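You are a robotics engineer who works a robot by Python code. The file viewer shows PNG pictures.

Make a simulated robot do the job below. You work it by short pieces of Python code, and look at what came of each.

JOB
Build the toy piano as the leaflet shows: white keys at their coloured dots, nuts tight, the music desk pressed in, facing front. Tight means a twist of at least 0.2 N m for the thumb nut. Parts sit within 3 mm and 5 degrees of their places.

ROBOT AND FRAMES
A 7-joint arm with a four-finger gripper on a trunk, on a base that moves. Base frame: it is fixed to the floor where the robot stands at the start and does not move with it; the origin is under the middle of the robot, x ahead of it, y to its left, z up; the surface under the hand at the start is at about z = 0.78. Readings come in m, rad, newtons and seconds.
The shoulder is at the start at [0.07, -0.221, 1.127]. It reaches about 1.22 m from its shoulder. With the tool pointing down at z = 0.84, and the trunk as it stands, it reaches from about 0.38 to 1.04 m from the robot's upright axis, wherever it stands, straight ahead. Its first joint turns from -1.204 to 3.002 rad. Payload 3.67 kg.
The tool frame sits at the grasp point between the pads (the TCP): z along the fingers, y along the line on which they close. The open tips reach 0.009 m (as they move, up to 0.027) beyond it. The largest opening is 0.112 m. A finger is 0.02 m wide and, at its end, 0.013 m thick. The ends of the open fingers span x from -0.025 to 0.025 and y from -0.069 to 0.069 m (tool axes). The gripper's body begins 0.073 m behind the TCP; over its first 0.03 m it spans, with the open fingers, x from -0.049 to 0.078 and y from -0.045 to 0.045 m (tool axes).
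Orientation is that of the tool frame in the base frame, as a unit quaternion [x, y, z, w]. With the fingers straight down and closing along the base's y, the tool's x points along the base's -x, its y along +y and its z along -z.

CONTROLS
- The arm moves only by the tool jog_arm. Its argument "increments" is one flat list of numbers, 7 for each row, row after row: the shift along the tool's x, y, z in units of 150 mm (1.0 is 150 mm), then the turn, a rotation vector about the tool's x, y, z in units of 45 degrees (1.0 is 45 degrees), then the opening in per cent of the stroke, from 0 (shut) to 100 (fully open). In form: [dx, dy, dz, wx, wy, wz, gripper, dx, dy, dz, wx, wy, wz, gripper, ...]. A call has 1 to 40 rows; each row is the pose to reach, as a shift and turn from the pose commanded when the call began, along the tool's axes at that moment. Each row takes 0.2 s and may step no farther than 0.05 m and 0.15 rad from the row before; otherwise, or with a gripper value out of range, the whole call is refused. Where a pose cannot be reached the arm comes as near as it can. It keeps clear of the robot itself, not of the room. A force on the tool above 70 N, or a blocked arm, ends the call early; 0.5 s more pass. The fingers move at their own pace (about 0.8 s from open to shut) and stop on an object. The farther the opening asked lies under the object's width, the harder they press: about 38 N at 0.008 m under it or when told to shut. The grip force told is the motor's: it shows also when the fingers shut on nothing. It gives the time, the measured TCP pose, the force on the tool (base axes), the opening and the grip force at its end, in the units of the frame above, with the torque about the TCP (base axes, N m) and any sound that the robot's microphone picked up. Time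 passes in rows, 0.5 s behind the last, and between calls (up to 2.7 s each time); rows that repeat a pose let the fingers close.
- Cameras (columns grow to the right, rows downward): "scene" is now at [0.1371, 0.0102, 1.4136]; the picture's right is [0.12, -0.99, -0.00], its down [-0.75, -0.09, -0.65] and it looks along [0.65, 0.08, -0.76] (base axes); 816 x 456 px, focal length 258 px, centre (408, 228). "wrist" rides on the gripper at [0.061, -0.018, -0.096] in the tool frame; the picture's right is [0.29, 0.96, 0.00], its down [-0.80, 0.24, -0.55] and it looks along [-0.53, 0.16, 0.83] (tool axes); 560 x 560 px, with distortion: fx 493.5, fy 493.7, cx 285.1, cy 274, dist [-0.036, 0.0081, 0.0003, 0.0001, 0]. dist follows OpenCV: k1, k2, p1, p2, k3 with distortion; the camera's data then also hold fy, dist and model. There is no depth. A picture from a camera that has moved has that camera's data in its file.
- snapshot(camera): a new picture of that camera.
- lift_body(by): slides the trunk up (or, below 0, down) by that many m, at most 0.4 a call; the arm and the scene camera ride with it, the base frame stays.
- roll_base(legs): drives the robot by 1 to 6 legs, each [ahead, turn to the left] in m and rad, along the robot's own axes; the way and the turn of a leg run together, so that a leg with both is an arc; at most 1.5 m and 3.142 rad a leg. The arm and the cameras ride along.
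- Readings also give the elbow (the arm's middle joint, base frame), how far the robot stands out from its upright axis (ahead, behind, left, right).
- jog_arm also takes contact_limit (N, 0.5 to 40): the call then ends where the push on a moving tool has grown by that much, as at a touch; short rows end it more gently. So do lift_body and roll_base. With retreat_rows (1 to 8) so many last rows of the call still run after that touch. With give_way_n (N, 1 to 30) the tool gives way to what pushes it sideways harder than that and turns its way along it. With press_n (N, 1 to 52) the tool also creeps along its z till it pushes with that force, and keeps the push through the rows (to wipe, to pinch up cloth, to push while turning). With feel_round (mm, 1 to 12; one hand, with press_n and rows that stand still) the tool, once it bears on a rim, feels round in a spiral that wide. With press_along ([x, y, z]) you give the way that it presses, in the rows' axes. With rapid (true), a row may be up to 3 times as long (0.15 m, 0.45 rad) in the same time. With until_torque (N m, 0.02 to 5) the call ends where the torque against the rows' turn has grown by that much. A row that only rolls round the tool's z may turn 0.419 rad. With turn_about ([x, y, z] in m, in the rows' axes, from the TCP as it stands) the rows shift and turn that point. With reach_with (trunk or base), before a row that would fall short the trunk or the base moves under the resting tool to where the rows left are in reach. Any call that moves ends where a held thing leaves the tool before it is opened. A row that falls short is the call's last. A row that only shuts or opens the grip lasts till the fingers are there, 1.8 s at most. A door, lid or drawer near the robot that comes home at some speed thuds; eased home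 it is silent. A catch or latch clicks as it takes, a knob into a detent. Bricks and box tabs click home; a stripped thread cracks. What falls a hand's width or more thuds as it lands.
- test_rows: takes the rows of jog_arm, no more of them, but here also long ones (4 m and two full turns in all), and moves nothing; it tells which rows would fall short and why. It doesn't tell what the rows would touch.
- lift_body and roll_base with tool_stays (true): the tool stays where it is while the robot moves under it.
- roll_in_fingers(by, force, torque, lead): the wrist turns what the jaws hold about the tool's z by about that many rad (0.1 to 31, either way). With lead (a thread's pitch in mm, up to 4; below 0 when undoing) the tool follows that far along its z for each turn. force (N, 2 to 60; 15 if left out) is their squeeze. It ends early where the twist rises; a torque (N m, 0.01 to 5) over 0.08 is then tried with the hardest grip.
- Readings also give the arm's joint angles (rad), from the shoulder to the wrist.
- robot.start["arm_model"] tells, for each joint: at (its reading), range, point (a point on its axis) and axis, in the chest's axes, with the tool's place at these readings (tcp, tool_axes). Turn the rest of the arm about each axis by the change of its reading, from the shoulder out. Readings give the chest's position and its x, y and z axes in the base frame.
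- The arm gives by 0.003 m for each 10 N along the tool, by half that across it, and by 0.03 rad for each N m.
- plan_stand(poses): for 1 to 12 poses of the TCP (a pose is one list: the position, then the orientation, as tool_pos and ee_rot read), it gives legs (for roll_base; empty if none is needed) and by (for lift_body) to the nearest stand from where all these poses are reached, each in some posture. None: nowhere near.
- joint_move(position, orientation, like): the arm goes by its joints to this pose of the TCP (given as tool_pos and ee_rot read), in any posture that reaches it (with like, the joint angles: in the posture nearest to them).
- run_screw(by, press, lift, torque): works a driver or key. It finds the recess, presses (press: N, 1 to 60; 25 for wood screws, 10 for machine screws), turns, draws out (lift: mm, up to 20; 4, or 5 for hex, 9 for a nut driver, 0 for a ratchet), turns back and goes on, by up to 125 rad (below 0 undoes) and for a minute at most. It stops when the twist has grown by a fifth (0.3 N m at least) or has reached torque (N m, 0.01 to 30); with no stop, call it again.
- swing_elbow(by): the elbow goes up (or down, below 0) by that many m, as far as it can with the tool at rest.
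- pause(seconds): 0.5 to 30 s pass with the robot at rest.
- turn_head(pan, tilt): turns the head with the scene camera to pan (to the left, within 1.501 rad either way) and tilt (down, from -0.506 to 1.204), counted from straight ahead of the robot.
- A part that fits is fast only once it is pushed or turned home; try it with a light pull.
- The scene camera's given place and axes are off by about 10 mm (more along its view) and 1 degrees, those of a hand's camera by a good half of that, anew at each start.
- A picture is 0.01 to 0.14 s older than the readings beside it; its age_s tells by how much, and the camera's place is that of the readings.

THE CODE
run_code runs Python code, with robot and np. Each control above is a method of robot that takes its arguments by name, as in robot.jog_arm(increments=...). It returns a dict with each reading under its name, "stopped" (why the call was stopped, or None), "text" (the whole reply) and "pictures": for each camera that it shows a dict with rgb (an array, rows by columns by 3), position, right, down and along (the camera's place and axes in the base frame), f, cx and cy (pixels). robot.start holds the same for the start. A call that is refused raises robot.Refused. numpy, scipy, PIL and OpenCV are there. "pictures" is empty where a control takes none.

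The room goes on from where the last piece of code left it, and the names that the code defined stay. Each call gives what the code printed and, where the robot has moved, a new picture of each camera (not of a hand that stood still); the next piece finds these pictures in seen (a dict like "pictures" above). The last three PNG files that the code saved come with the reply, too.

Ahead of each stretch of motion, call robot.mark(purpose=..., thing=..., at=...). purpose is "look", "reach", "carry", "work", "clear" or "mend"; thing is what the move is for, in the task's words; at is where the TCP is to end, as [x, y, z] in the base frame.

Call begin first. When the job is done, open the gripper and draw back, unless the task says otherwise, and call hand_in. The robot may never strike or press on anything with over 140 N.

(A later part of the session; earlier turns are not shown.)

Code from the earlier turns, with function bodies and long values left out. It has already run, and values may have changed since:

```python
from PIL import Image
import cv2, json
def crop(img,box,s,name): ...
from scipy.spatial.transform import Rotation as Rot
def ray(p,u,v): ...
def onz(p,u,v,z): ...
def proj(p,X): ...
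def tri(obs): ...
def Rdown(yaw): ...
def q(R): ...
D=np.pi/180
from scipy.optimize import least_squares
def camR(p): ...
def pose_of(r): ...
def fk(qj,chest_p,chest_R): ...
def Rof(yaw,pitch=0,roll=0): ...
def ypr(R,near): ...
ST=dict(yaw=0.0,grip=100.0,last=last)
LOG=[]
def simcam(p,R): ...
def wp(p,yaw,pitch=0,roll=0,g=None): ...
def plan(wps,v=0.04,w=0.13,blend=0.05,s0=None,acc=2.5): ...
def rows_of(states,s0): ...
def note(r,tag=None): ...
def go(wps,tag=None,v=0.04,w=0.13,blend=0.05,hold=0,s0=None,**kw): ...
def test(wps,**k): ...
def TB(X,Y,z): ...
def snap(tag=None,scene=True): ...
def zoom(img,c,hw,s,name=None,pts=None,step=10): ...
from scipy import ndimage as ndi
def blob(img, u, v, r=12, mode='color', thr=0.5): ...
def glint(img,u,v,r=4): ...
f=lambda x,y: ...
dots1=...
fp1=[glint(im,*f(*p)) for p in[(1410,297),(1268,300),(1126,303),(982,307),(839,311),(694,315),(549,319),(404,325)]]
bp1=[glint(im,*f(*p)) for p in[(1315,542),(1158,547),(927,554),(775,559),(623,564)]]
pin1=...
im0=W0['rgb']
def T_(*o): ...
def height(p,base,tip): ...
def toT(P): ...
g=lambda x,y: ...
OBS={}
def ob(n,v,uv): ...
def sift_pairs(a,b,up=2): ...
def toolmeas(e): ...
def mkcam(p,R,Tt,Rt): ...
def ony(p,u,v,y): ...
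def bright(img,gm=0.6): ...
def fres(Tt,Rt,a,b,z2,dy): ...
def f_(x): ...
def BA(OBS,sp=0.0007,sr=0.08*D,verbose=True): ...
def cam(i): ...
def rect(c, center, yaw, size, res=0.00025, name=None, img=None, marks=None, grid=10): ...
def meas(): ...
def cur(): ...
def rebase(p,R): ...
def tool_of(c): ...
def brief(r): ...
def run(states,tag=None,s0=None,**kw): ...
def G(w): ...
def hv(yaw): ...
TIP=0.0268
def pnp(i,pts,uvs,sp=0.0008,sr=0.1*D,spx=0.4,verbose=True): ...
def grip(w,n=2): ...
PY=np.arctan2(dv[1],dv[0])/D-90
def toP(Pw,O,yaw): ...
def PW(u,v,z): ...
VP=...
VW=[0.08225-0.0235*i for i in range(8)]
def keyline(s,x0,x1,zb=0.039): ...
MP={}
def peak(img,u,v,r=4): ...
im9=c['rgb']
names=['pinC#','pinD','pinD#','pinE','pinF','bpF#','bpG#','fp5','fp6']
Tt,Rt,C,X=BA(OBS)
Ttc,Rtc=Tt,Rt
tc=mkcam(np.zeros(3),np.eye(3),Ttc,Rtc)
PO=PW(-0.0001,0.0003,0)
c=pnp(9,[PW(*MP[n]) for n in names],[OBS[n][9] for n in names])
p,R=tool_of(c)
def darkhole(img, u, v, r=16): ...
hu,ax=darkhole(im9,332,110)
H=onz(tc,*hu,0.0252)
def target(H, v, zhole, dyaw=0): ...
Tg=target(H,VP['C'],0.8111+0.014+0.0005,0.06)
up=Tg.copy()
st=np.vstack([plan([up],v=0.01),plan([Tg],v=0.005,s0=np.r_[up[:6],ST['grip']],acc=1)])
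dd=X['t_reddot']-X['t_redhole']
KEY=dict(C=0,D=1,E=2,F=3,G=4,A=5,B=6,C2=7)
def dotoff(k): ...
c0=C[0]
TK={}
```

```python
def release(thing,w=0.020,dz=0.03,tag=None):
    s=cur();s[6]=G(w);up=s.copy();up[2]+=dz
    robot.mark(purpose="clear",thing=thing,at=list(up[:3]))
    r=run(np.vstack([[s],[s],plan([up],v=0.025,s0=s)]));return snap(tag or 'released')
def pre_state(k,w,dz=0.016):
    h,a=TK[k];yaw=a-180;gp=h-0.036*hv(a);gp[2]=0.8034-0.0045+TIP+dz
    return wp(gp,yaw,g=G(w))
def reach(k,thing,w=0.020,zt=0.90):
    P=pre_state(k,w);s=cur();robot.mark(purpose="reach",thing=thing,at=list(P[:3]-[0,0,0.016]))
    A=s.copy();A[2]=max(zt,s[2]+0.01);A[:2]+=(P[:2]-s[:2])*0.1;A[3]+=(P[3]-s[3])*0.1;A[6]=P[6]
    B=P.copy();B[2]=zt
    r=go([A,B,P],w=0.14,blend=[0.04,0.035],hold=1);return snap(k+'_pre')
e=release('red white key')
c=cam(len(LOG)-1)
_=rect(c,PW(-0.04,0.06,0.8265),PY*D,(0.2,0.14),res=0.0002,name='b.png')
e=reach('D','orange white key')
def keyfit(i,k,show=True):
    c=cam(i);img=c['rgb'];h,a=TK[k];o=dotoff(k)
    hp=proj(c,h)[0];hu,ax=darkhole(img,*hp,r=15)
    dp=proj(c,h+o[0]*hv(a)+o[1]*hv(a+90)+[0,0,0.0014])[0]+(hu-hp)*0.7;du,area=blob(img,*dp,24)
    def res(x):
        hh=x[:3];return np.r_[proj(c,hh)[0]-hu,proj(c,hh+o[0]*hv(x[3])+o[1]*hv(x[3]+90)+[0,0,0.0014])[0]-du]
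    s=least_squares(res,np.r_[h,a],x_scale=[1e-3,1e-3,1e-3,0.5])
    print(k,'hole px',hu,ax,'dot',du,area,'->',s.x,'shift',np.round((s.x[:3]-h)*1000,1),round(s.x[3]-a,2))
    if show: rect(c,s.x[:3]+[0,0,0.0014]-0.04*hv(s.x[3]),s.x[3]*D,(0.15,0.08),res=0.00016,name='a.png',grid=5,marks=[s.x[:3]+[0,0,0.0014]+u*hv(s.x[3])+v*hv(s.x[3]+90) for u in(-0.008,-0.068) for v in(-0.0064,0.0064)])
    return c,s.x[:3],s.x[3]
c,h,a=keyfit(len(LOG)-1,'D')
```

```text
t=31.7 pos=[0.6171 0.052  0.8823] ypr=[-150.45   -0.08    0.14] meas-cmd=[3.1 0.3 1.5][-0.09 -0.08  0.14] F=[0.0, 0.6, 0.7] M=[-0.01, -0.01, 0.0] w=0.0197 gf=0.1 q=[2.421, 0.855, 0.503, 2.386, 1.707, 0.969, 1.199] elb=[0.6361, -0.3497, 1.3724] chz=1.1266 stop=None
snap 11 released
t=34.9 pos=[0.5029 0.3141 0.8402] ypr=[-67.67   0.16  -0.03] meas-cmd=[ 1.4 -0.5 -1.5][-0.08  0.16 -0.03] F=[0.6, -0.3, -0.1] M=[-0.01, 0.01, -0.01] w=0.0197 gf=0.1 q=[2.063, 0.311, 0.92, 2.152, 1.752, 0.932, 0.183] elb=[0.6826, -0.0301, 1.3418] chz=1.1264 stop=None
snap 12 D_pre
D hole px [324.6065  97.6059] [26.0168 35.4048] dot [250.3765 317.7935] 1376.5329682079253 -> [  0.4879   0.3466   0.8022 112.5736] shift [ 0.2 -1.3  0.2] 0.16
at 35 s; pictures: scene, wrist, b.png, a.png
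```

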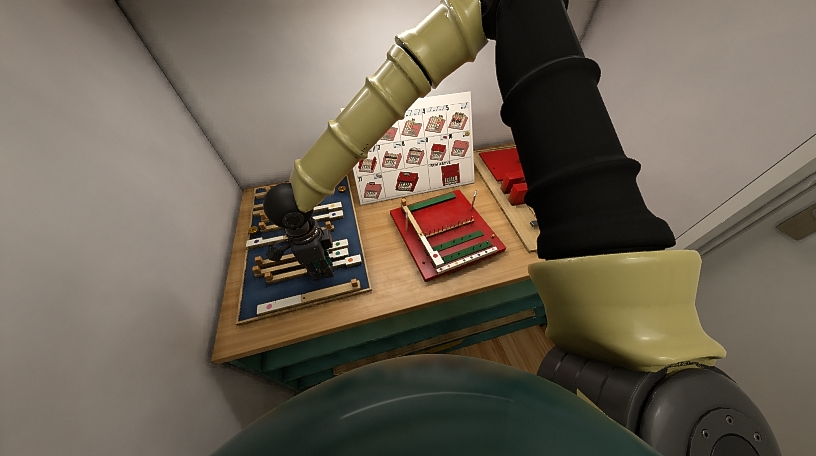

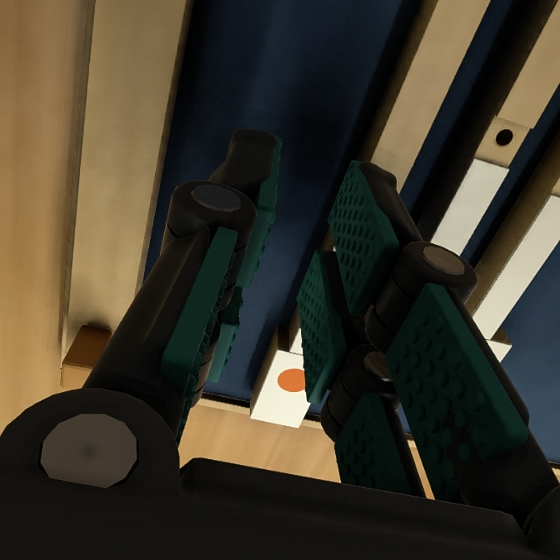

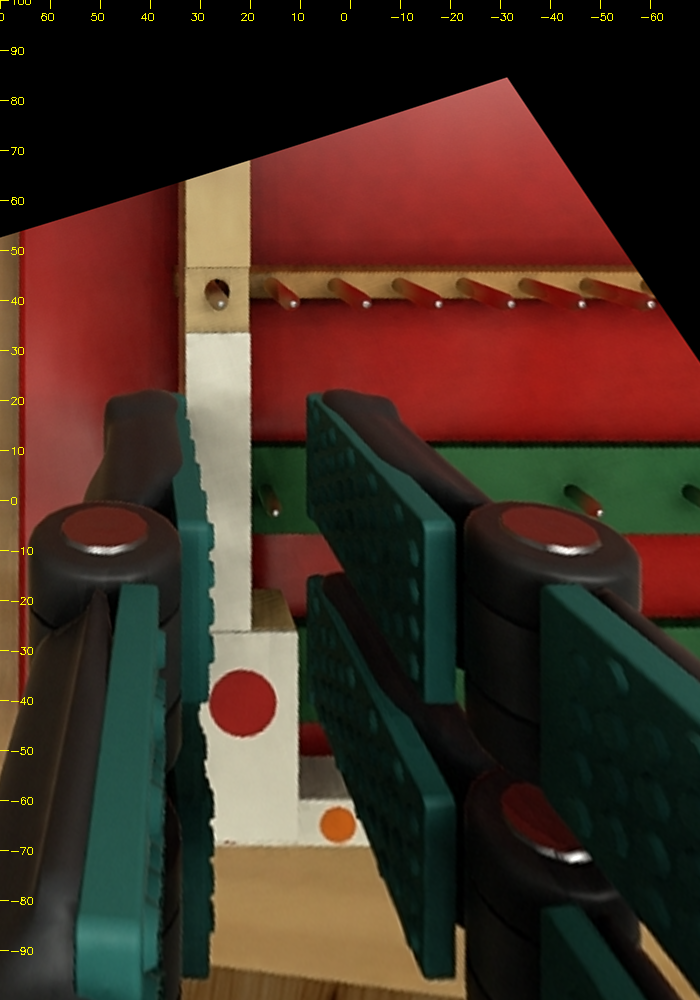

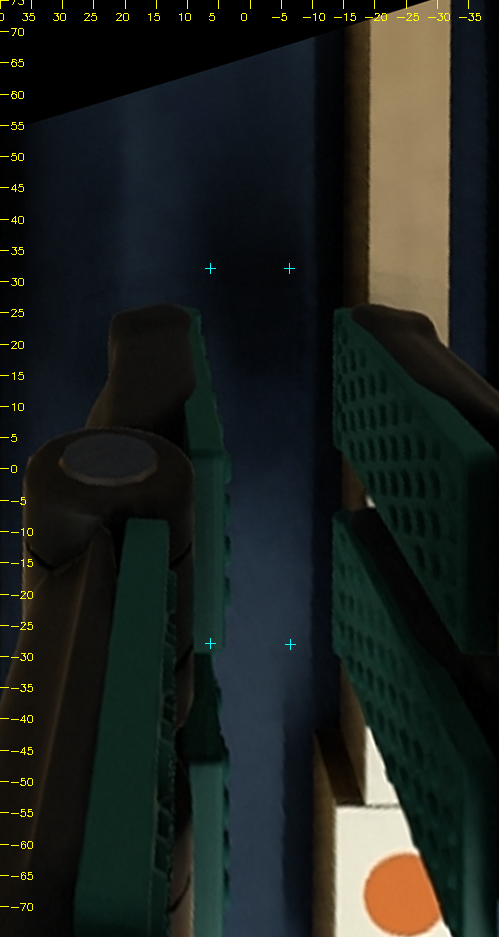

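```python
ims=[zoom(LOG[i]['scene']['rgb'],(305,250),(75,80),4,step=20) for i in(10,11,12)]
Image.fromarray(np.hstack(ims)).save('a.png')
c=cam(12)
a=rect(c,TB(0.60,0.10,0.802),21*D,(0.22,0.24),res=0.0004,grid=20);b=rect(c0,TB(0.60,0.10,0.802),21*D,(0.22,0.24),res=0.0004,grid=20)
Image.fromarray(np.hstack([a,b])).save('b.png')
```

```text
at 35 s; pictures: a.png, b.png
```

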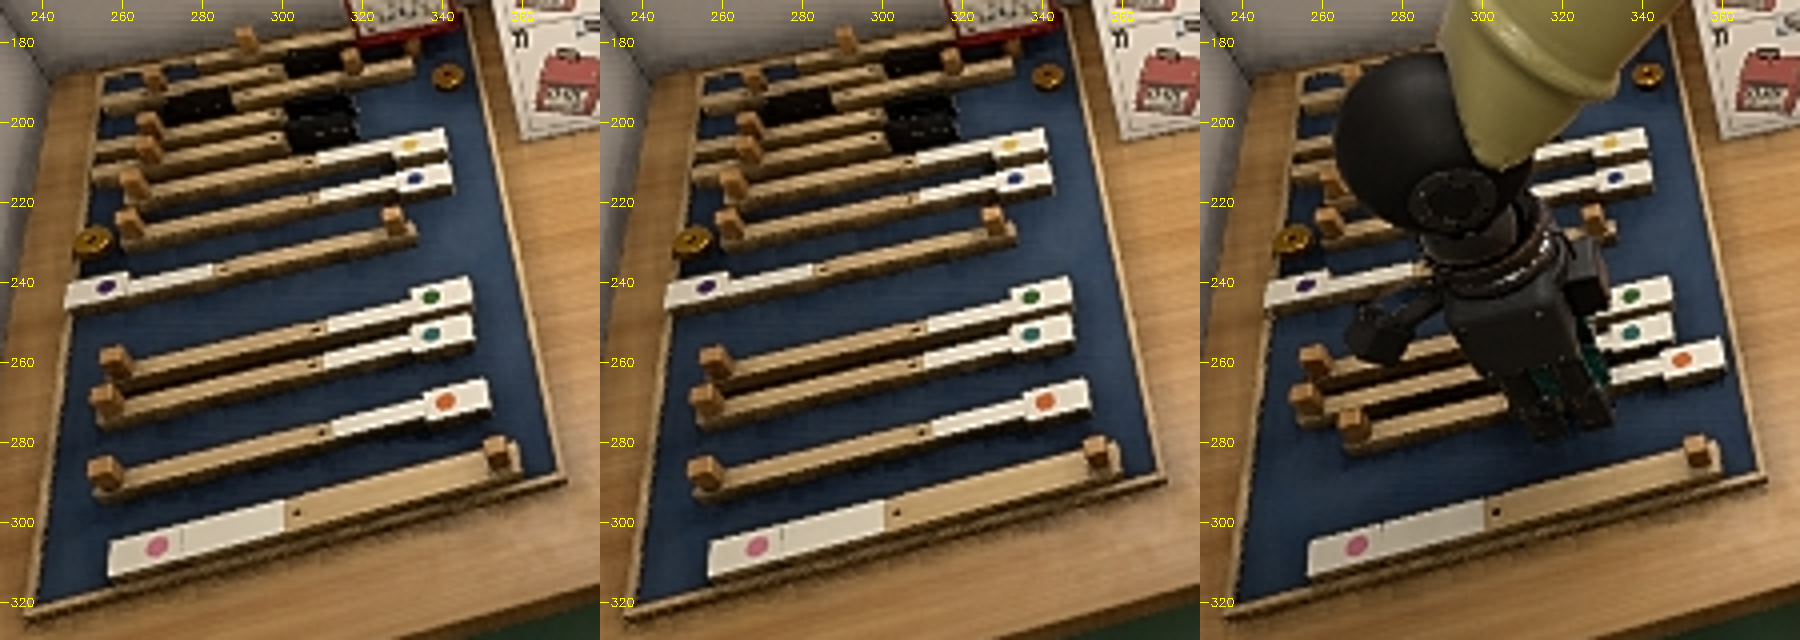

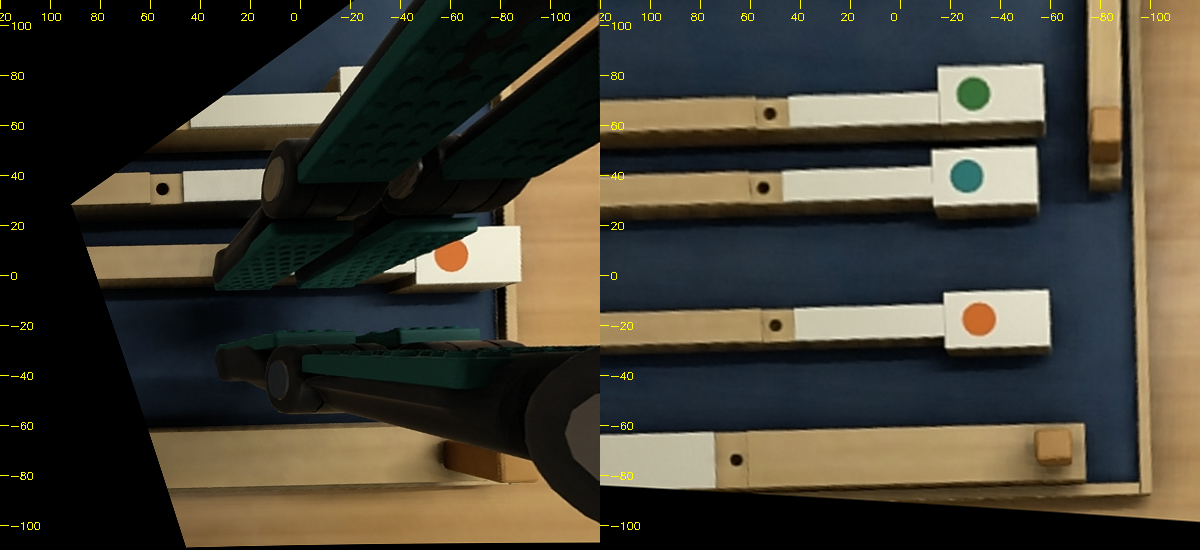

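```python
TK['D']=(TK['D'][0]+TB(0.0258,-0.0292,0),112.5)
rebase(*tool_of(cam(12)))
P=pre_state('D',0.017);robot.mark(purpose="reach",thing="orange white key",at=list(P[:3]-[0,0,0.016]))
r=go([P],v=0.02,hold=1);e=snap('D_pre')
c,h,a=keyfit(len(LOG)-1,'D')
```

```text
t=36.4 pos=[0.5364 0.2988 0.8419] ypr=[-67.73  -0.     0.  ] meas-cmd=[0.3 2.2 0.2][-0.23 -0.    0.  ] F=[0.2, -0.1, 0.2] M=[0.02, 0.0, 0.05] w=0.0175 gf=0.1 q=[2.066, 0.372, 0.895, 2.14, 1.758, 0.941, 0.105] elb=[0.6942, -0.0638, 1.3416] chz=1.1264 stop=None
snap 13 D_pre
D hole px [323.581   95.5636] [18.2309 21.1926] dot [253.2699 313.5164] 574.8133497910526 -> [  0.5217   0.3313   0.8    113.1987] shift [-0.6  1.4 -2. ] 0.7
at 36 s; pictures: scene, wrist, a.png
```

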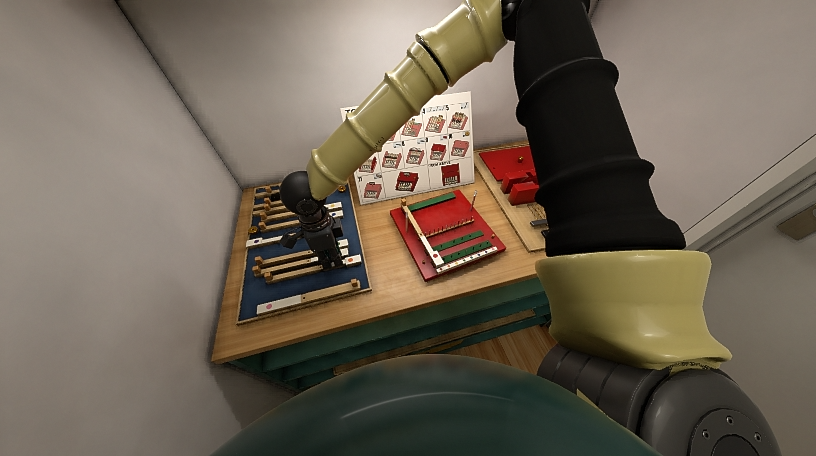

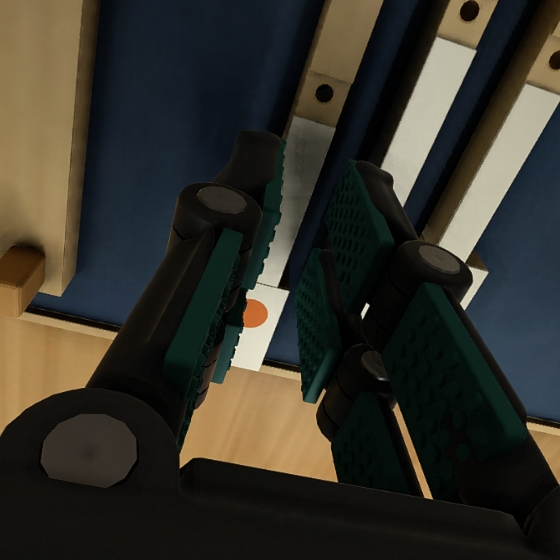

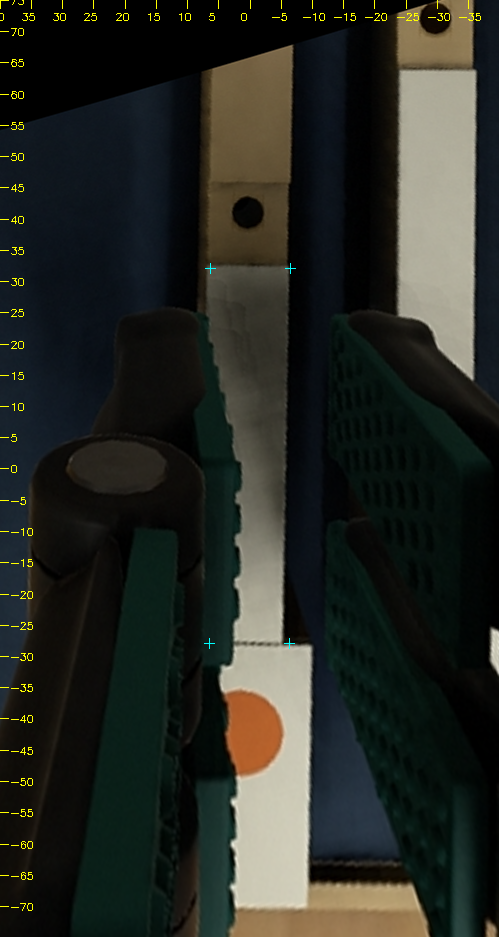

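```python
def samp(img,uv):
    return cv2.remap(img,uv[...,0].astype(np.float32),uv[...,1].astype(np.float32),cv2.INTER_CUBIC,borderMode=cv2.BORDER_REPLICATE)
def seg(a,b,n=8):
    a=np.array(a,float);b=np.array(b,float);t=(b-a)/np.linalg.norm(b-a)
    return [(a+(b-a)*s,t) for s in np.linspace(0,1,n)]
def circ(cn,r,n=16,a0=0,a1=360):
    return [(np.array(cn)+r*np.array([np.cos(t),np.sin(t),0]),np.array([-np.sin(t),np.cos(t),0])) for t in np.linspace(a0*D,a1*D,n,endpoint=(a1-a0)<360)]
def edgefit(c,model,Tf,x0,sig,ranges=(7,4,2.5,2),minc=6,img=None):
    # Tf(x)->(R,t) object to camera-world; sig: prior sigmas about x0
    I=(c['rgb'] if img is None else img).astype(np.float32);I=255*(I/255)**0.7
    Pm=np.array([m[0] for m in model]);Tm=np.array([m[1] for m in model]);x=np.array(x0,float);sig=np.array(sig,float)
    for Rg in ranges:
        R,t=Tf(x);P=Pm@R.T+t;uv=proj(c,P);tg=proj(c,P+1e-4*Tm@R.T)-uv;tg/=np.linalg.norm(tg,axis=1)[:,None];nr=np.stack([-tg[:,1],tg[:,0]],1)
        ds=np.arange(-Rg-1,Rg+1.01,0.25)
        pr=sum(samp(I,uv[:,None,:]+ds[None,:,None]*nr[:,None,:]+k*tg[:,None,:]) for k in(-1,0,1))/3
        gr=np.linalg.norm(pr[:,8:]-pr[:,:-8],axis=2);dc=ds[4:-4]
        gr2=ndi.gaussian_filter1d(gr,1.5,axis=1)
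        j=(gr2*np.exp(-0.5*(dc/(1.3*Rg))**2)).argmax(1);st=gr2[np.arange(len(j)),j]
        off=np.zeros(len(j))
        for i_,j_ in enumerate(j):
            lo,hi=max(0,j_-4),min(len(dc),j_+5);w=np.clip(gr2[i_,lo:hi]-0.6*st[i_],0,None);off[i_]=(w*dc[lo:hi]).sum()/max(w.sum(),1e-9)
        ok=(st>minc)&(uv.min(1)>3)&(uv.max(1)<556)&(j>0)&(j<len(dc)-1)
        E=uv+off[:,None]*nr
        def res(y):
            R,t=Tf(x0+y*sig);return np.r_[(((proj(c,Pm@R.T+t)-E)*nr).sum(1)/0.35)[ok],y]
        s=least_squares(res,(x-x0)/sig,loss='cauchy',f_scale=1.5 if Rg<5 else 5);x=x0+s.x*sig
    rr=s.fun[:ok.sum()]*0.35;sd=np.sqrt(np.diag(np.linalg.inv(s.jac.T@s.jac)))*sig
    return x,dict(n=int(ok.sum()),N=len(ok),med=float(np.median(np.abs(rr))),bad=int((np.abs(rr)>1).sum()),sd=sd,E=E[ok],uv=proj(c,Pm@Tf(x)[0].T+Tf(x)[1]),rr=rr)
def KW(k): return 0.0225 if k=='C2' else (0.0131 if k[0] in 'CDE' else 0.01243)
def whitemodel(k,inhand=False):
    w=KW(k)/2;zt=0.0014;o=dotoff(k)[1]
    m=circ((0,0,0),0.0025,16)+seg((0.008,-w,0),(0.02,-w,0),5)+seg((-0.010,-w,zt),(-0.064,-w,zt),14)+seg((-0.008,-0.004,zt),(-0.008,0.004,zt),5)
    m+=seg((-0.1098,-0.0045,zt),(-0.1098,-0.001,zt),5)
    if not inhand: m+=seg((-0.072,o-0.01125,zt),(-0.106,o-0.01125,zt),6)
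    m+=circ((-0.082,o,zt),0.0065,10,200,340) if o>-0.003 else circ((-0.082,o,zt),0.0065,6,150,210)+circ((-0.082,o,zt),0.0065,6,-30,30)
    return m
def Tflat(x): return Rot.from_euler('z',x[3]*D).as_matrix(),x[:3]
def keyfit(i,k,show=True,model=None):
    c=cam(i);h,a=TK[k];m=model or whitemodel(k)
    x,inf=edgefit(c,m,Tflat,np.r_[h,a],[0.002,0.002,0.0012,1])
    print(k,x,'shift',np.round((x[:3]-h)*1000,1),round(x[3]-a,2),{q_:inf[q_] for q_ in('n','N','med','bad','sd')})
    if show: zoom(bright(c['rgb'],0.8),(320,220),(110,190),2.5,'a.png',pts=inf['uv'],step=50)
    return c,x[:3],x[3]
TK['C']=(X['t_redhole'],201.4)
_=keyfit(6,'C',False)
c,h,a=keyfit(13,'D')
def Thand(x): # x: hole position in the tool frame, yaw, pitch of the key in the fingers
    return np.diag([1.,-1,-1])@Rot.from_euler('ZY',[x[3]*D,x[4]*D]).as_matrix(),x[:3]
def handfit(i,k,z0=0.0238,x0=0.036,model=None,show=False):
    c=dict(tc,rgb=LOG[i]['wrist']['rgb'])
    x,inf=edgefit(c,model or whitemodel(k,True),Thand,np.array([x0,0,z0,0,0]),[0.002,0.0005,0.0012,0.3,0.15],ranges=(5,3,2,2))
    print('in hand',k,x,{q_:inf[q_] for q_ in('n','N','med','bad','sd')})
    if show: zoom(bright(c['rgb'],0.8),(320,230),(110,190),2.5,'b.png',pts=inf['uv'],step=50)
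    return x
for i in(7,8,9,10): handfit(i,'C',0.025,show=i==9)
```

```text
C [  0.7197   0.2971   0.8023 201.4499] shift [-0.   0.4  0.3] 0.05 {'n': 63, 'N': 63, 'med': 0.1596331808253026, 'bad': 1, 'sd': array([0.    , 0.    , 0.0001, 0.0435])}
D [  0.5227   0.3297   0.7985 112.1505] shift [ 0.4 -0.2 -3.5] -0.35 {'n': 52, 'N': 61, 'med': 0.23517080218991102, 'bad': 8, 'sd': array([0.0001, 0.0001, 0.0002, 0.0542])}
in hand C [ 0.0364 -0.0002  0.0246 -0.2496 -0.1534] {'n': 57, 'N': 57, 'med': 0.16055844874553113, 'bad': 0, 'sd': array([0.0001, 0.0001, 0.0004, 0.0639, 0.1755])}
in hand C [ 0.0365 -0.0003  0.0243 -0.1962 -0.28  ] {'n': 57, 'N': 57, 'med': 0.21701919447029364, 'bad': 0, 'sd': array([0.0001, 0.0001, 0.0005, 0.0712, 0.2246])}
in hand C [ 0.0365 -0.0002  0.0247 -0.2356 -0.1284] {'n': 57, 'N': 57, 'med': 0.20472270908142498, 'bad': 0, 'sd': array([0.0001, 0.0001, 0.0004, 0.0629, 0.1652])}
in hand C [ 0.0364 -0.0002  0.0246 -0.2566 -0.185 ] {'n': 56, 'N': 57, 'med': 0.21690537132661608, 'bad': 2, 'sd': array([0.0001, 0.0001, 0.0004, 0.066 , 0.1978])}
at 36 s; pictures: a.png, b.png
```

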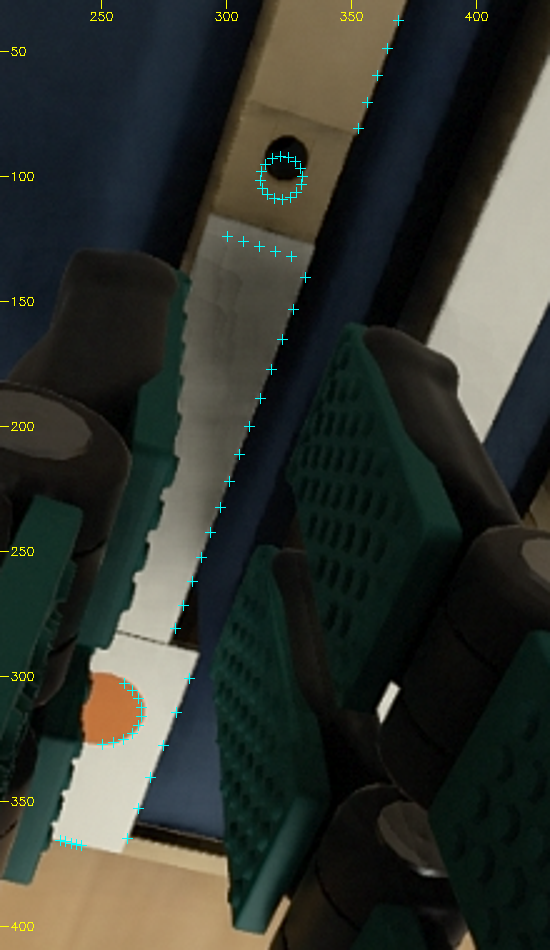

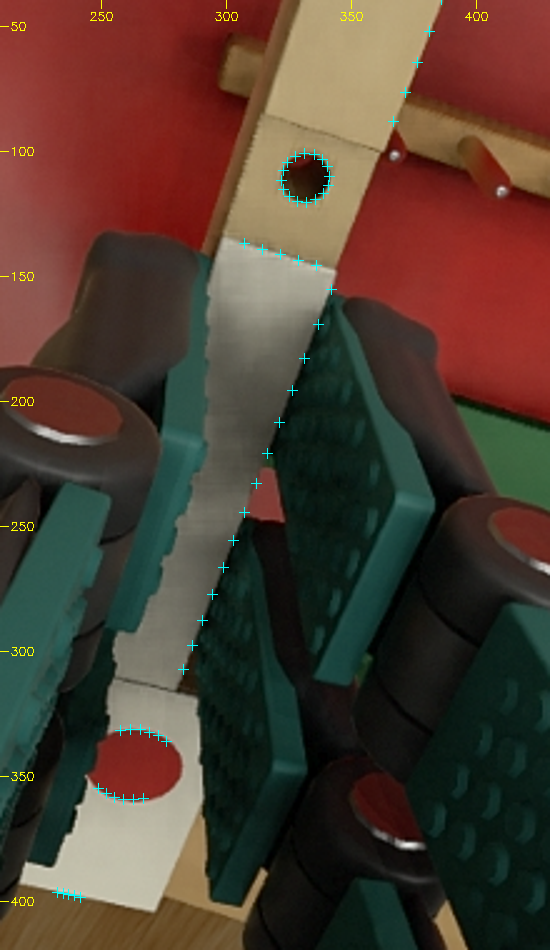

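```python
def score(c,model,R,t,Gx):
    Pm=np.array([m[0] for m in model]);Tm=np.array([m[1] for m in model]);P=Pm@R.T+t
    uv=proj(c,P);tg=proj(c,P+1e-4*Tm@R.T)-uv;tg/=np.linalg.norm(tg,axis=1)[:,None];nr=np.stack([-tg[:,1],tg[:,0]],1)
    d=samp(Gx,(uv+1.5*nr)[None])-samp(Gx,(uv-1.5*nr)[None])
    return np.minimum(np.linalg.norm(d[0],axis=1),40).mean()
def coarse(c,model,h,a,du=0.005,dv=0.004,das=(-0.7,0,0.7)):
    Gx=cv2.GaussianBlur(255*(c['rgb'].astype(np.float32)/255)**0.7,(0,0),1.0);best=(-1,)
    for da in das:
        R=Rot.from_euler('z',(a+da)*D).as_matrix()
        for u in np.arange(-du,du+1e-6,0.0005):
            for v in np.arange(-dv,dv+1e-6,0.0005):
                t=h+R@[u,v,0];sc_=score(c,model,R,t,Gx)
                if sc_>best[0]: best=(sc_,t,a+da)
    return best
def keyfit(i,k,show=True,model=None):
    c=cam(i);h,a=TK[k];m=model or whitemodel(k)
    sc_,h1,a1=coarse(c,m,h,a)
    x,inf=edgefit(c,m,Tflat,np.r_[h1,a1],[0.002,0.002,0.0012,1],ranges=(4,3,2,2))
    print(k,'score',round(sc_),x,'shift',np.round((x[:3]-h)*1000,1),round(x[3]-a,2),{q_:inf[q_] for q_ in('n','N','med','bad','sd')})
    if show: zoom(bright(c['rgb'],0.8),(320,220),(110,190),2.2,'a.png',pts=inf['uv'],step=50)
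    return c,x[:3],x[3]
c,h,a=keyfit(13,'D')
print('teal edge offset',(onz(c,437.5,37,h[2]+0.0014)-h)@hv(a+90),(onz(c,383,165,h[2]+0.0014)-h)@hv(a+90))
```

```text
D score 40 [  0.521    0.3321   0.8015 112.1554] shift [-1.2  2.2 -0.5] -0.34 {'n': 61, 'N': 61, 'med': 0.17556170696209603, 'bad': 0, 'sd': array([0.    , 0.    , 0.0001, 0.0412])}
teal edge offset -0.02385823967331521 -0.02429115980558508
at 36 s; pictures: a.png
```

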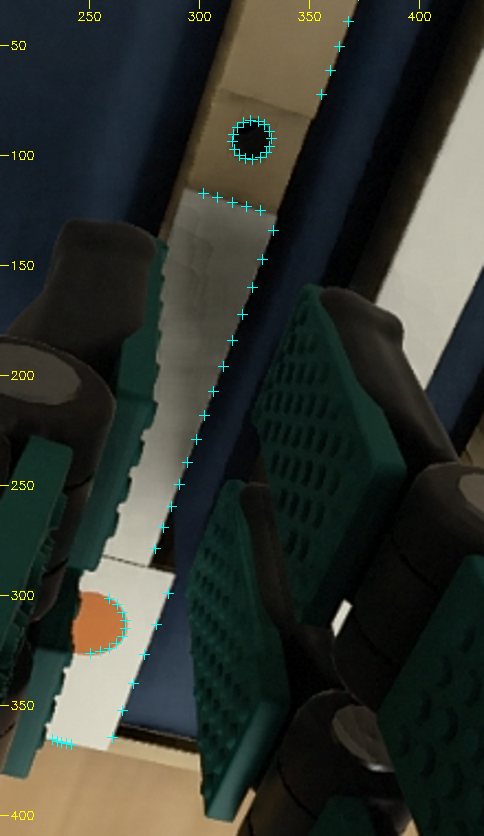

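```python
def grasp(k,c,h,a,depth=0.0042,ztop=0.0014,du=-0.036,wk=None,side=0.0):
    rebase(*tool_of(c));yaw=a-180;yaw+=360*round((cur()[3]/D-yaw)/360)
    gp=h+du*hv(a)+side*hv(a+90);gp[2]=h[2]+ztop-depth+TIP
    s=cur();A=wp(gp+[0,0,0.009],yaw)
    st=plan([A,wp(gp,yaw)],v=0.012,blend=0.004);s=st[-1].copy();s[6]=G((wk or KW(k))-0.0065)
    r=run(np.vstack([st,st[-1:],[s],[s]]));return r
def clearance(st,x0=-0.074,x1=0.177,zb=0.039):
    out=[9,9,9]
    for s_ in st:
        K=keyline(s_,x0,x1,zb);T=toT(K)
        for sv in(0.113,-0.113):
            d=np.linalg.norm(K[:,:2]-PW(0.044,sv,0)[:2],axis=1).min();out[0]=min(out[0],max(d-0.01,K[:,2].min()-0.888))
        m=(T[:,1]<-0.01)&(T[:,1]>-0.49)
        if m.any(): out[1]=min(out[1],(0.845+(T[m,2]-0.78)*0.56-T[m,0]).min())
        out[2]=min(out[2],0.39-T[:,1].max())
    return np.round(out,3)
def carry_path(k,zc=0.95,zh=0.889,du=-0.036,rise=0.045):
    s=cur();hov=PW(du,VP[k],zh);yp=PY-180;y0=s[3]/D
    a=s[:3]+[0,0,rise];b=s[:3]+(hov-s[:3])*0.22;b[2]=zc;d=hov.copy();d[2]=zc
    return [wp(a,y0),wp(b,y0+(yp-y0)*0.15),wp(d,yp),wp(hov,yp)]
def carry(k,thing,**kw):
    W=carry_path(k,**kw);st=plan(W,w=0.14,blend=[0.04,0.06,0.035]);cl=clearance(st);print('clear (stud, leaflet, wall)',cl)
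    assert cl.min()>0.008
    robot.mark(purpose="carry",thing=thing,at=list(W[-1][:3]-[0,0,0.034]))
    r=run(np.vstack([st,st[-1:]]));return snap(k+'_hov')
FM=np.zeros((560,560),np.uint8)  # where the shut fingers, hand and held key hide the view
cv2.fillPoly(FM,[np.array([(335,0),(408,0),(352,155),(390,165),(402,232),(470,255),(468,300),(530,420),(560,470),(560,560),(0,560),(0,415),(88,385),(180,245),(185,190),(222,178),(243,125),(290,130)],np.int32)],1)
PLACED=['C']
def locate(i,mask=FM,show=False,skip=()):
    c=cam(i);img=c['rgb'];cand=[]
    for n,x in MP.items():
        if n[:3]=='dot' or n in skip: continue
        if n[:2]=='fp' and list(KEY)[int(n[2])] in PLACED: continue
        if n[:2]=='bp' and n[2:] in PLACED: continue
        uv=proj(c,PW(*x))[0]
        if uv.min()<9 or uv.max()>550 or (mask is not None and mask[int(uv[1]),int(uv[0])]): continue
        g_,q_=peak(img,*uv,6)
        if g_ is not None and q_>45: cand.append((n,g_,g_-uv))
    ds=np.array([x[2] for x in cand]);med=np.median(ds,0);cand=[x for x in cand if np.linalg.norm(x[2]-med)<3]
    print([x[0] for x in cand],med)
    c=pnp(i,[PW(*MP[x[0]]) for x in cand],[x[1] for x in cand],sp=0.001)
    if show: zoom(bright(img,0.8),(280,230),(280,230),2,'a.png',pts=proj(c,[PW(*x) for x in MP.values()]),step=50)
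    return c
r=grasp('D',c,h,a)
assert 0.012<r['gripper_width']<0.0145
e=carry('D','orange white key');i=len(LOG)-1
H=handfit(i,'D',0.024,show=True);c=locate(i,show=True)
```

```text
t=38.1 pos=[0.535  0.2985 0.8272] ypr=[-67.57  -0.13   0.19] meas-cmd=[ 0.4 -0.2  1.7][ 0.27 -0.13  0.19] F=[-0.3, 0.2, 4.0] M=[-0.04, -0.09, -0.02] w=0.0133 gf=27.1 q=[2.049, 0.36, 0.88, 2.138, 1.724, 0.923, 0.127] elb=[0.6931, -0.0543, 1.3347] chz=1.1264 stop=None
   > mean force: [-0.33, 0.33, 2.63]
clear (stud, leaflet, wall) [0.023 0.113 0.126]
t=41.8 pos=[0.6289 0.0279 0.8909] ypr=[-150.57   -0.11    0.03] meas-cmd=[0.7 0.4 1.9][-0.14 -0.11  0.03] F=[-0.1, -0.2, -0.6] M=[-0.01, 0.01, -0.01] w=0.0133 gf=26.8 q=[2.459, 0.939, 0.48, 2.382, 1.707, 1.026, 1.136] elb=[0.6232, -0.384, 1.3543] chz=1.1268 stop=None
snap 14 D_hov
in hand D [ 0.0359 -0.0002  0.0252 -0.107   0.0523] {'n': 54, 'N': 55, 'med': 0.22689178042375727, 'bad': 4, 'sd': array([0.0001, 0.0001, 0.0003, 0.0716, 0.1359])}
['pinC', 'pinC#', 'pinE', 'pinF', 'pinF#', 'pinG', 'pinG#', 'fp7', 'bpF#', 'bpG#', 'bpA#'] [-1.203   1.9929]
pnp 14 d [ 0.7   0.15 -0.35] [ 0.03 -0.02 -0.  ] res [[-0.0, -0.1], [-0.1, -0.2], [0.1, 0.1], [0.0, 0.2], [0.0, -0.0], [-0.2, 0.3], [-0.0, -0.1], [0.1, -0.2], [-0.3, 0.2], [0.2, -0.2], [0.1, -0.1]]
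at 42 s; pictures: scene, wrist, b.png, a.png
```

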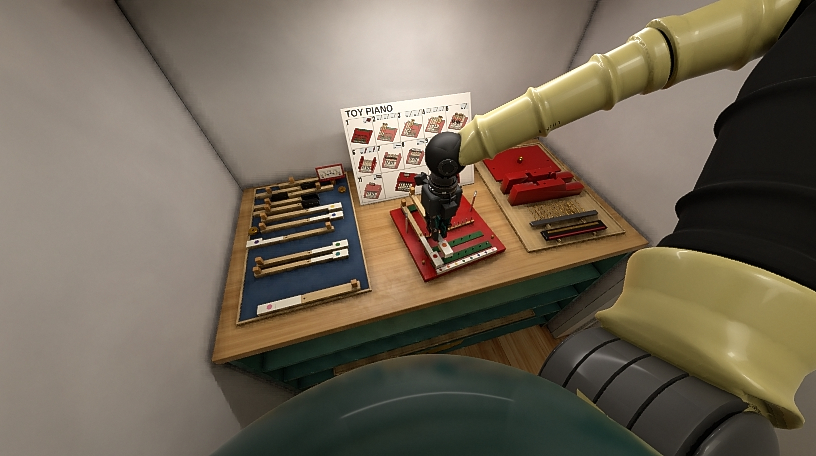

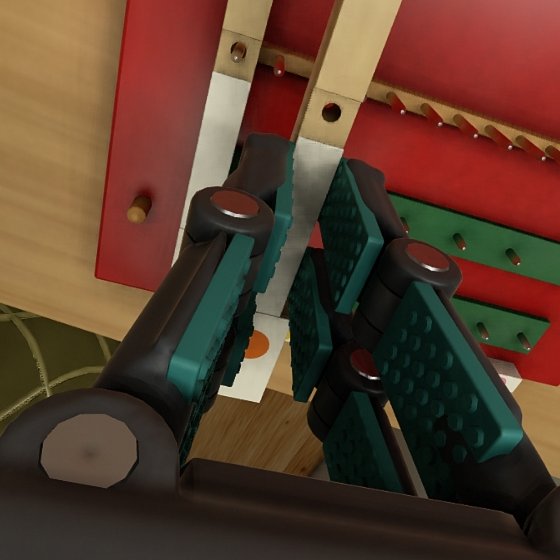

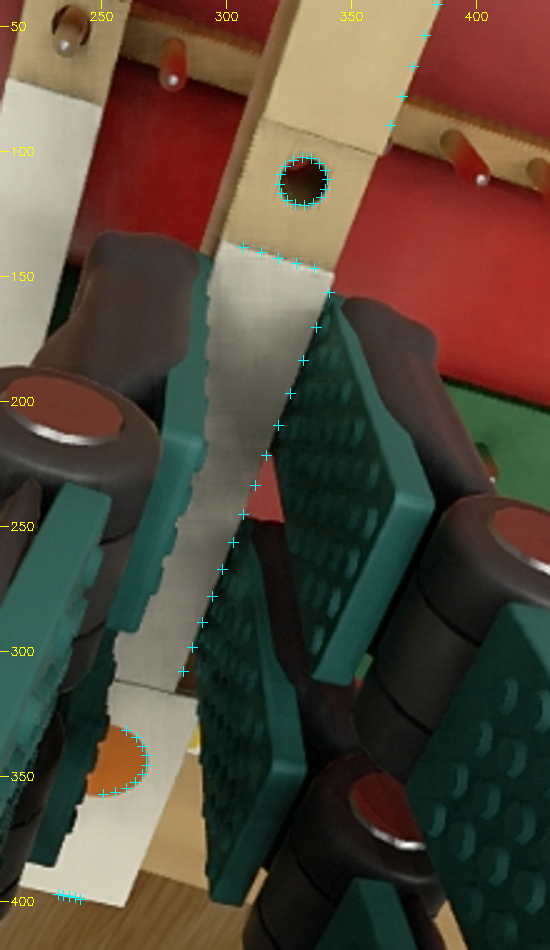

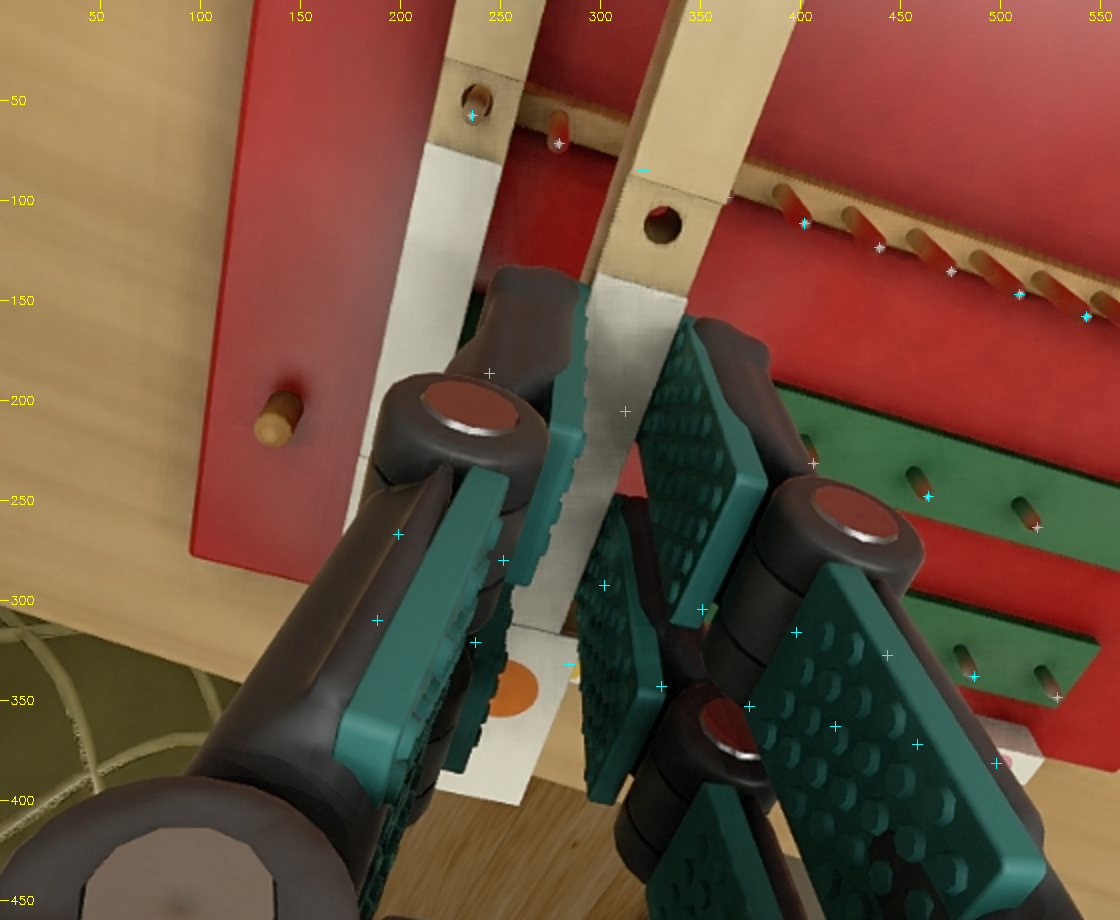

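```python
def lower(k,c,H,ztcp=0.8541,dv=0,dyaw=0,lim=3,v=0.005):
    p,R=tool_of(c);rebase(p,R)
    Tg=target(H[:3],VP[k]+dv,0.83,-H[3]*0.5+dyaw);Tg[2]=ztcp
    print('corr mm',np.round((Tg[:3]-cur()[:3])*1000,1),np.round((Tg[3:6]-cur()[3:6])/D,2))
    up=Tg.copy();up[2]=cur()[2]-0.003
    st=np.vstack([plan([up],v=0.01),plan([Tg],v=v,s0=np.r_[up[:6],ST['grip']],acc=1)])
    r=run(st,contact_limit=lim);snap(k+'_down');return r
r=lower('D',c,H)
i=len(LOG)-1;c=locate(i);print(toP(tool_of(c)[0],PO,PY),ypr(tool_of(c)[1],ST['yaw'])/D)
_=rect(c,PW(-0.04,0.06,0.829),PY*D,(0.17,0.10),res=0.0002,name='b.png')
```

```text
corr mm [ -0.4  -0.4 -36.5] [ 0.13  0.22 -0.05]
t=44.3 pos=[0.6286 0.0266 0.8531] ypr=[-150.57   -0.22    0.06] meas-cmd=[ 0.2 -0.8 -1. ][-0.19 -0.22  0.06] F=[0.7, -0.1, -0.3] M=[-0.02, 0.02, -0.01] w=0.0133 gf=26.9 q=[2.389, 0.922, 0.459, 2.377, 1.627, 0.97, 1.178] elb=[0.639, -0.3705, 1.3422] chz=1.1268 stop=None
snap 15 D_down
['pinC', 'pinC#', 'pinD#', 'pinE', 'pinF', 'pinF#', 'bpG#'] [-1.7266 -2.8378]
pnp 15 d [-0.1  -0.49  1.06] [ 0.01 -0.03 -0.01] res [[-0.0, -0.4], [-0.1, 0.0], [0.1, 0.2], [-0.1, 0.3], [-0.0, 0.2], [0.0, -0.1], [0.2, -0.3]]
[-0.0368  0.0583  0.8545] [-150.4774   -0.304     0.0972]
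at 44 s; pictures: scene, wrist, b.png
```

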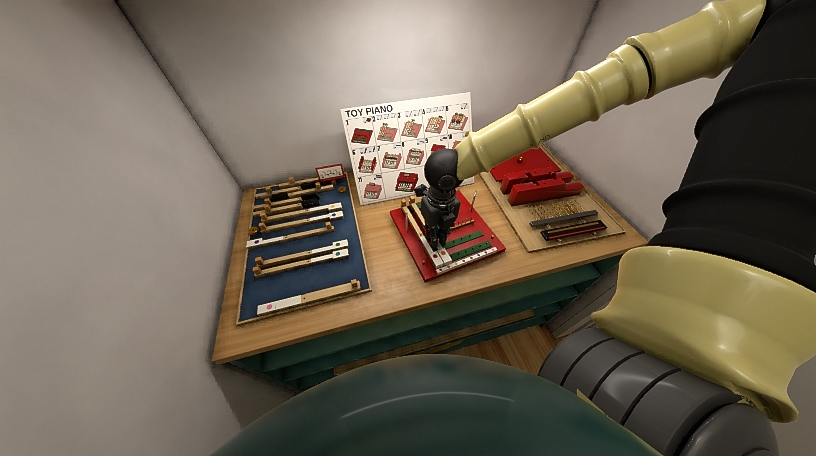

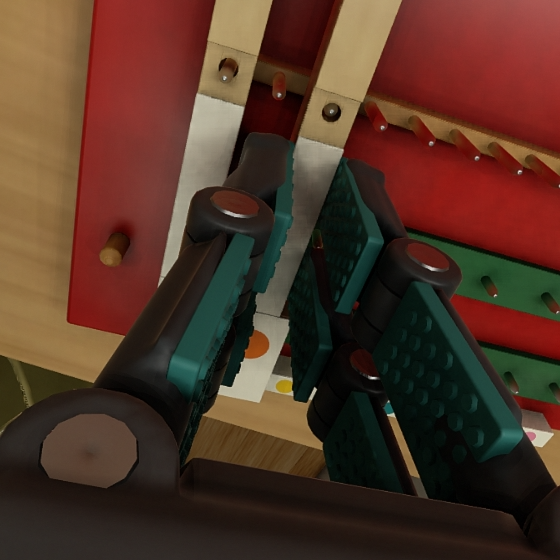

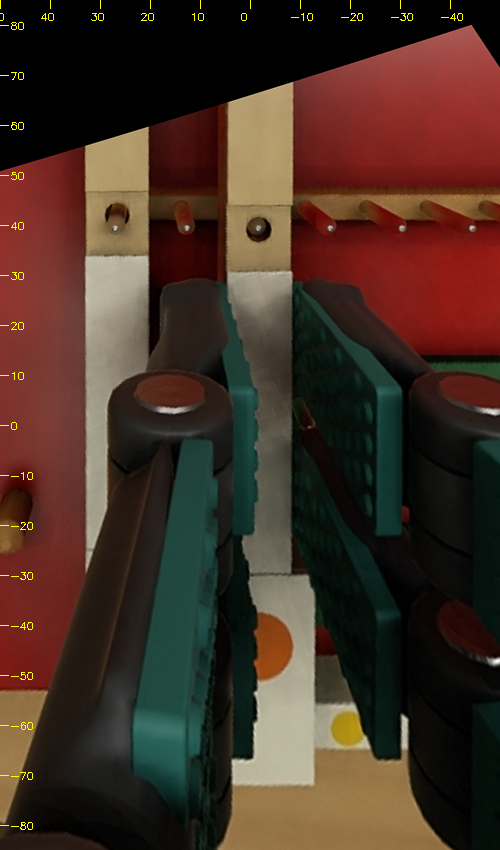

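```python
def seatmodel(k):
    return [m for m in whitemodel(k) if np.hypot(m[0][0],m[0][1])>0.004]
def seat(i,k,name='b.png'):
    c=locate(i,mask=FM2)
    def Tf(x): return Rot.from_euler('ZY',[x[3]*D,x[4]*D]).as_matrix(),x[:3]
    x,inf=edgefit(c,seatmodel(k),Tf,np.r_[PW(0,VP[k],0.8251),PY,0],[0.0007,0.0007,0.002,0.5,1.0],ranges=(5,3,2,2))
    print('seat',k,'uvz',toP(x[:3],PO,PY)-[0,VP[k],0.8251],'yaw',round(x[3]-PY,2),'front up',round(x[4],2),{q_:inf[q_] for q_ in('n','N','med','bad','sd')})
    rect(c,PW(-0.04,VP[k]+0.005,0.8265),PY*D,(0.17,0.12),res=0.00025,name=name)
FM2=np.zeros((560,560),np.uint8)
cv2.fillPoly(FM2,[np.array([(285,135),(282,250),(235,390),(180,465),(0,560),(0,415),(85,385),(165,230),(170,180),(218,170),(232,122)],np.int32),np.array([(350,155),(395,170),(415,235),(480,255),(478,300),(535,420),(560,470),(560,560),(0,560),(180,455),(335,470),(300,405),(293,300),(325,215)],np.int32)],1)
e=release('orange white key');PLACED.append('D');seat(len(LOG)-1,'D')
e=reach('E','yellow white key');c,h,a=keyfit(len(LOG)-1,'E')
```

```text
t=46.4 pos=[0.6281 0.0256 0.8842] ypr=[-150.56    0.3    -0.2 ] meas-cmd=[-0.3 -1.8  0.1][-0.19  0.3  -0.2 ] F=[-0.5, 0.9, 0.7] M=[-0.01, 0.03, 0.0] w=0.0197 gf=0.1 q=[2.449, 0.942, 0.475, 2.381, 1.703, 1.019, 1.133] elb=[0.6257, -0.3893, 1.3542] chz=1.1276 stop=None
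snap 16 released
['pinC', 'pinC#', 'pinD', 'pinD#', 'pinE', 'pinF', 'pinF#', 'pinG', 'fp7', 'bpD#', 'bpG#', 'bpA#'] [-1.521   1.5048]
pnp 16 d [0.58 0.18 0.24] [-0.01 -0.08  0.07] res [[-0.0, -0.2], [-0.0, -0.2], [-0.2, 0.1], [0.1, 0.1], [0.0, 0.1], [-0.0, 0.2], [-0.2, 0.1], [-0.1, 0.3], [0.1, -0.3], [-0.0, -0.3], [0.2, 0.0], [0.5, 0.0]]
seat D uvz [-0.0012  0.0001  0.    ] yaw -0.19 front up -0.07 {'n': 45, 'N': 45, 'med': 0.2127542008935389, 'bad': 0, 'sd': array([0.0001, 0.0003, 0.0011, 0.0862, 0.4166])}
t=49.7 pos=[0.7362 0.4117 0.8403] ypr=[-67.32  -0.03  -0.16] meas-cmd=[-0.5 -0.3 -1.4][-0.18 -0.03 -0.16] F=[0.6, -0.5, 0.5] M=[0.03, -0.02, 0.02] w=0.0197 gf=0.1 q=[1.899, 0.321, 0.963, 1.573, 1.923, 1.096, -0.38] elb=[0.7094, -0.0206, 1.2707] chz=1.1277 stop=None
snap 17 E_pre
E score 18 [  0.7251   0.449    0.801  111.4871] shift [ 2.3  3.8 -1. ] -1.37 {'n': 29, 'N': 61, 'med': 0.5150074338531063, 'bad': 10, 'sd': array([0.0001, 0.0001, 0.0002, 0.1052])}
at 50 s; pictures: scene, wrist, b.png, a.png
```

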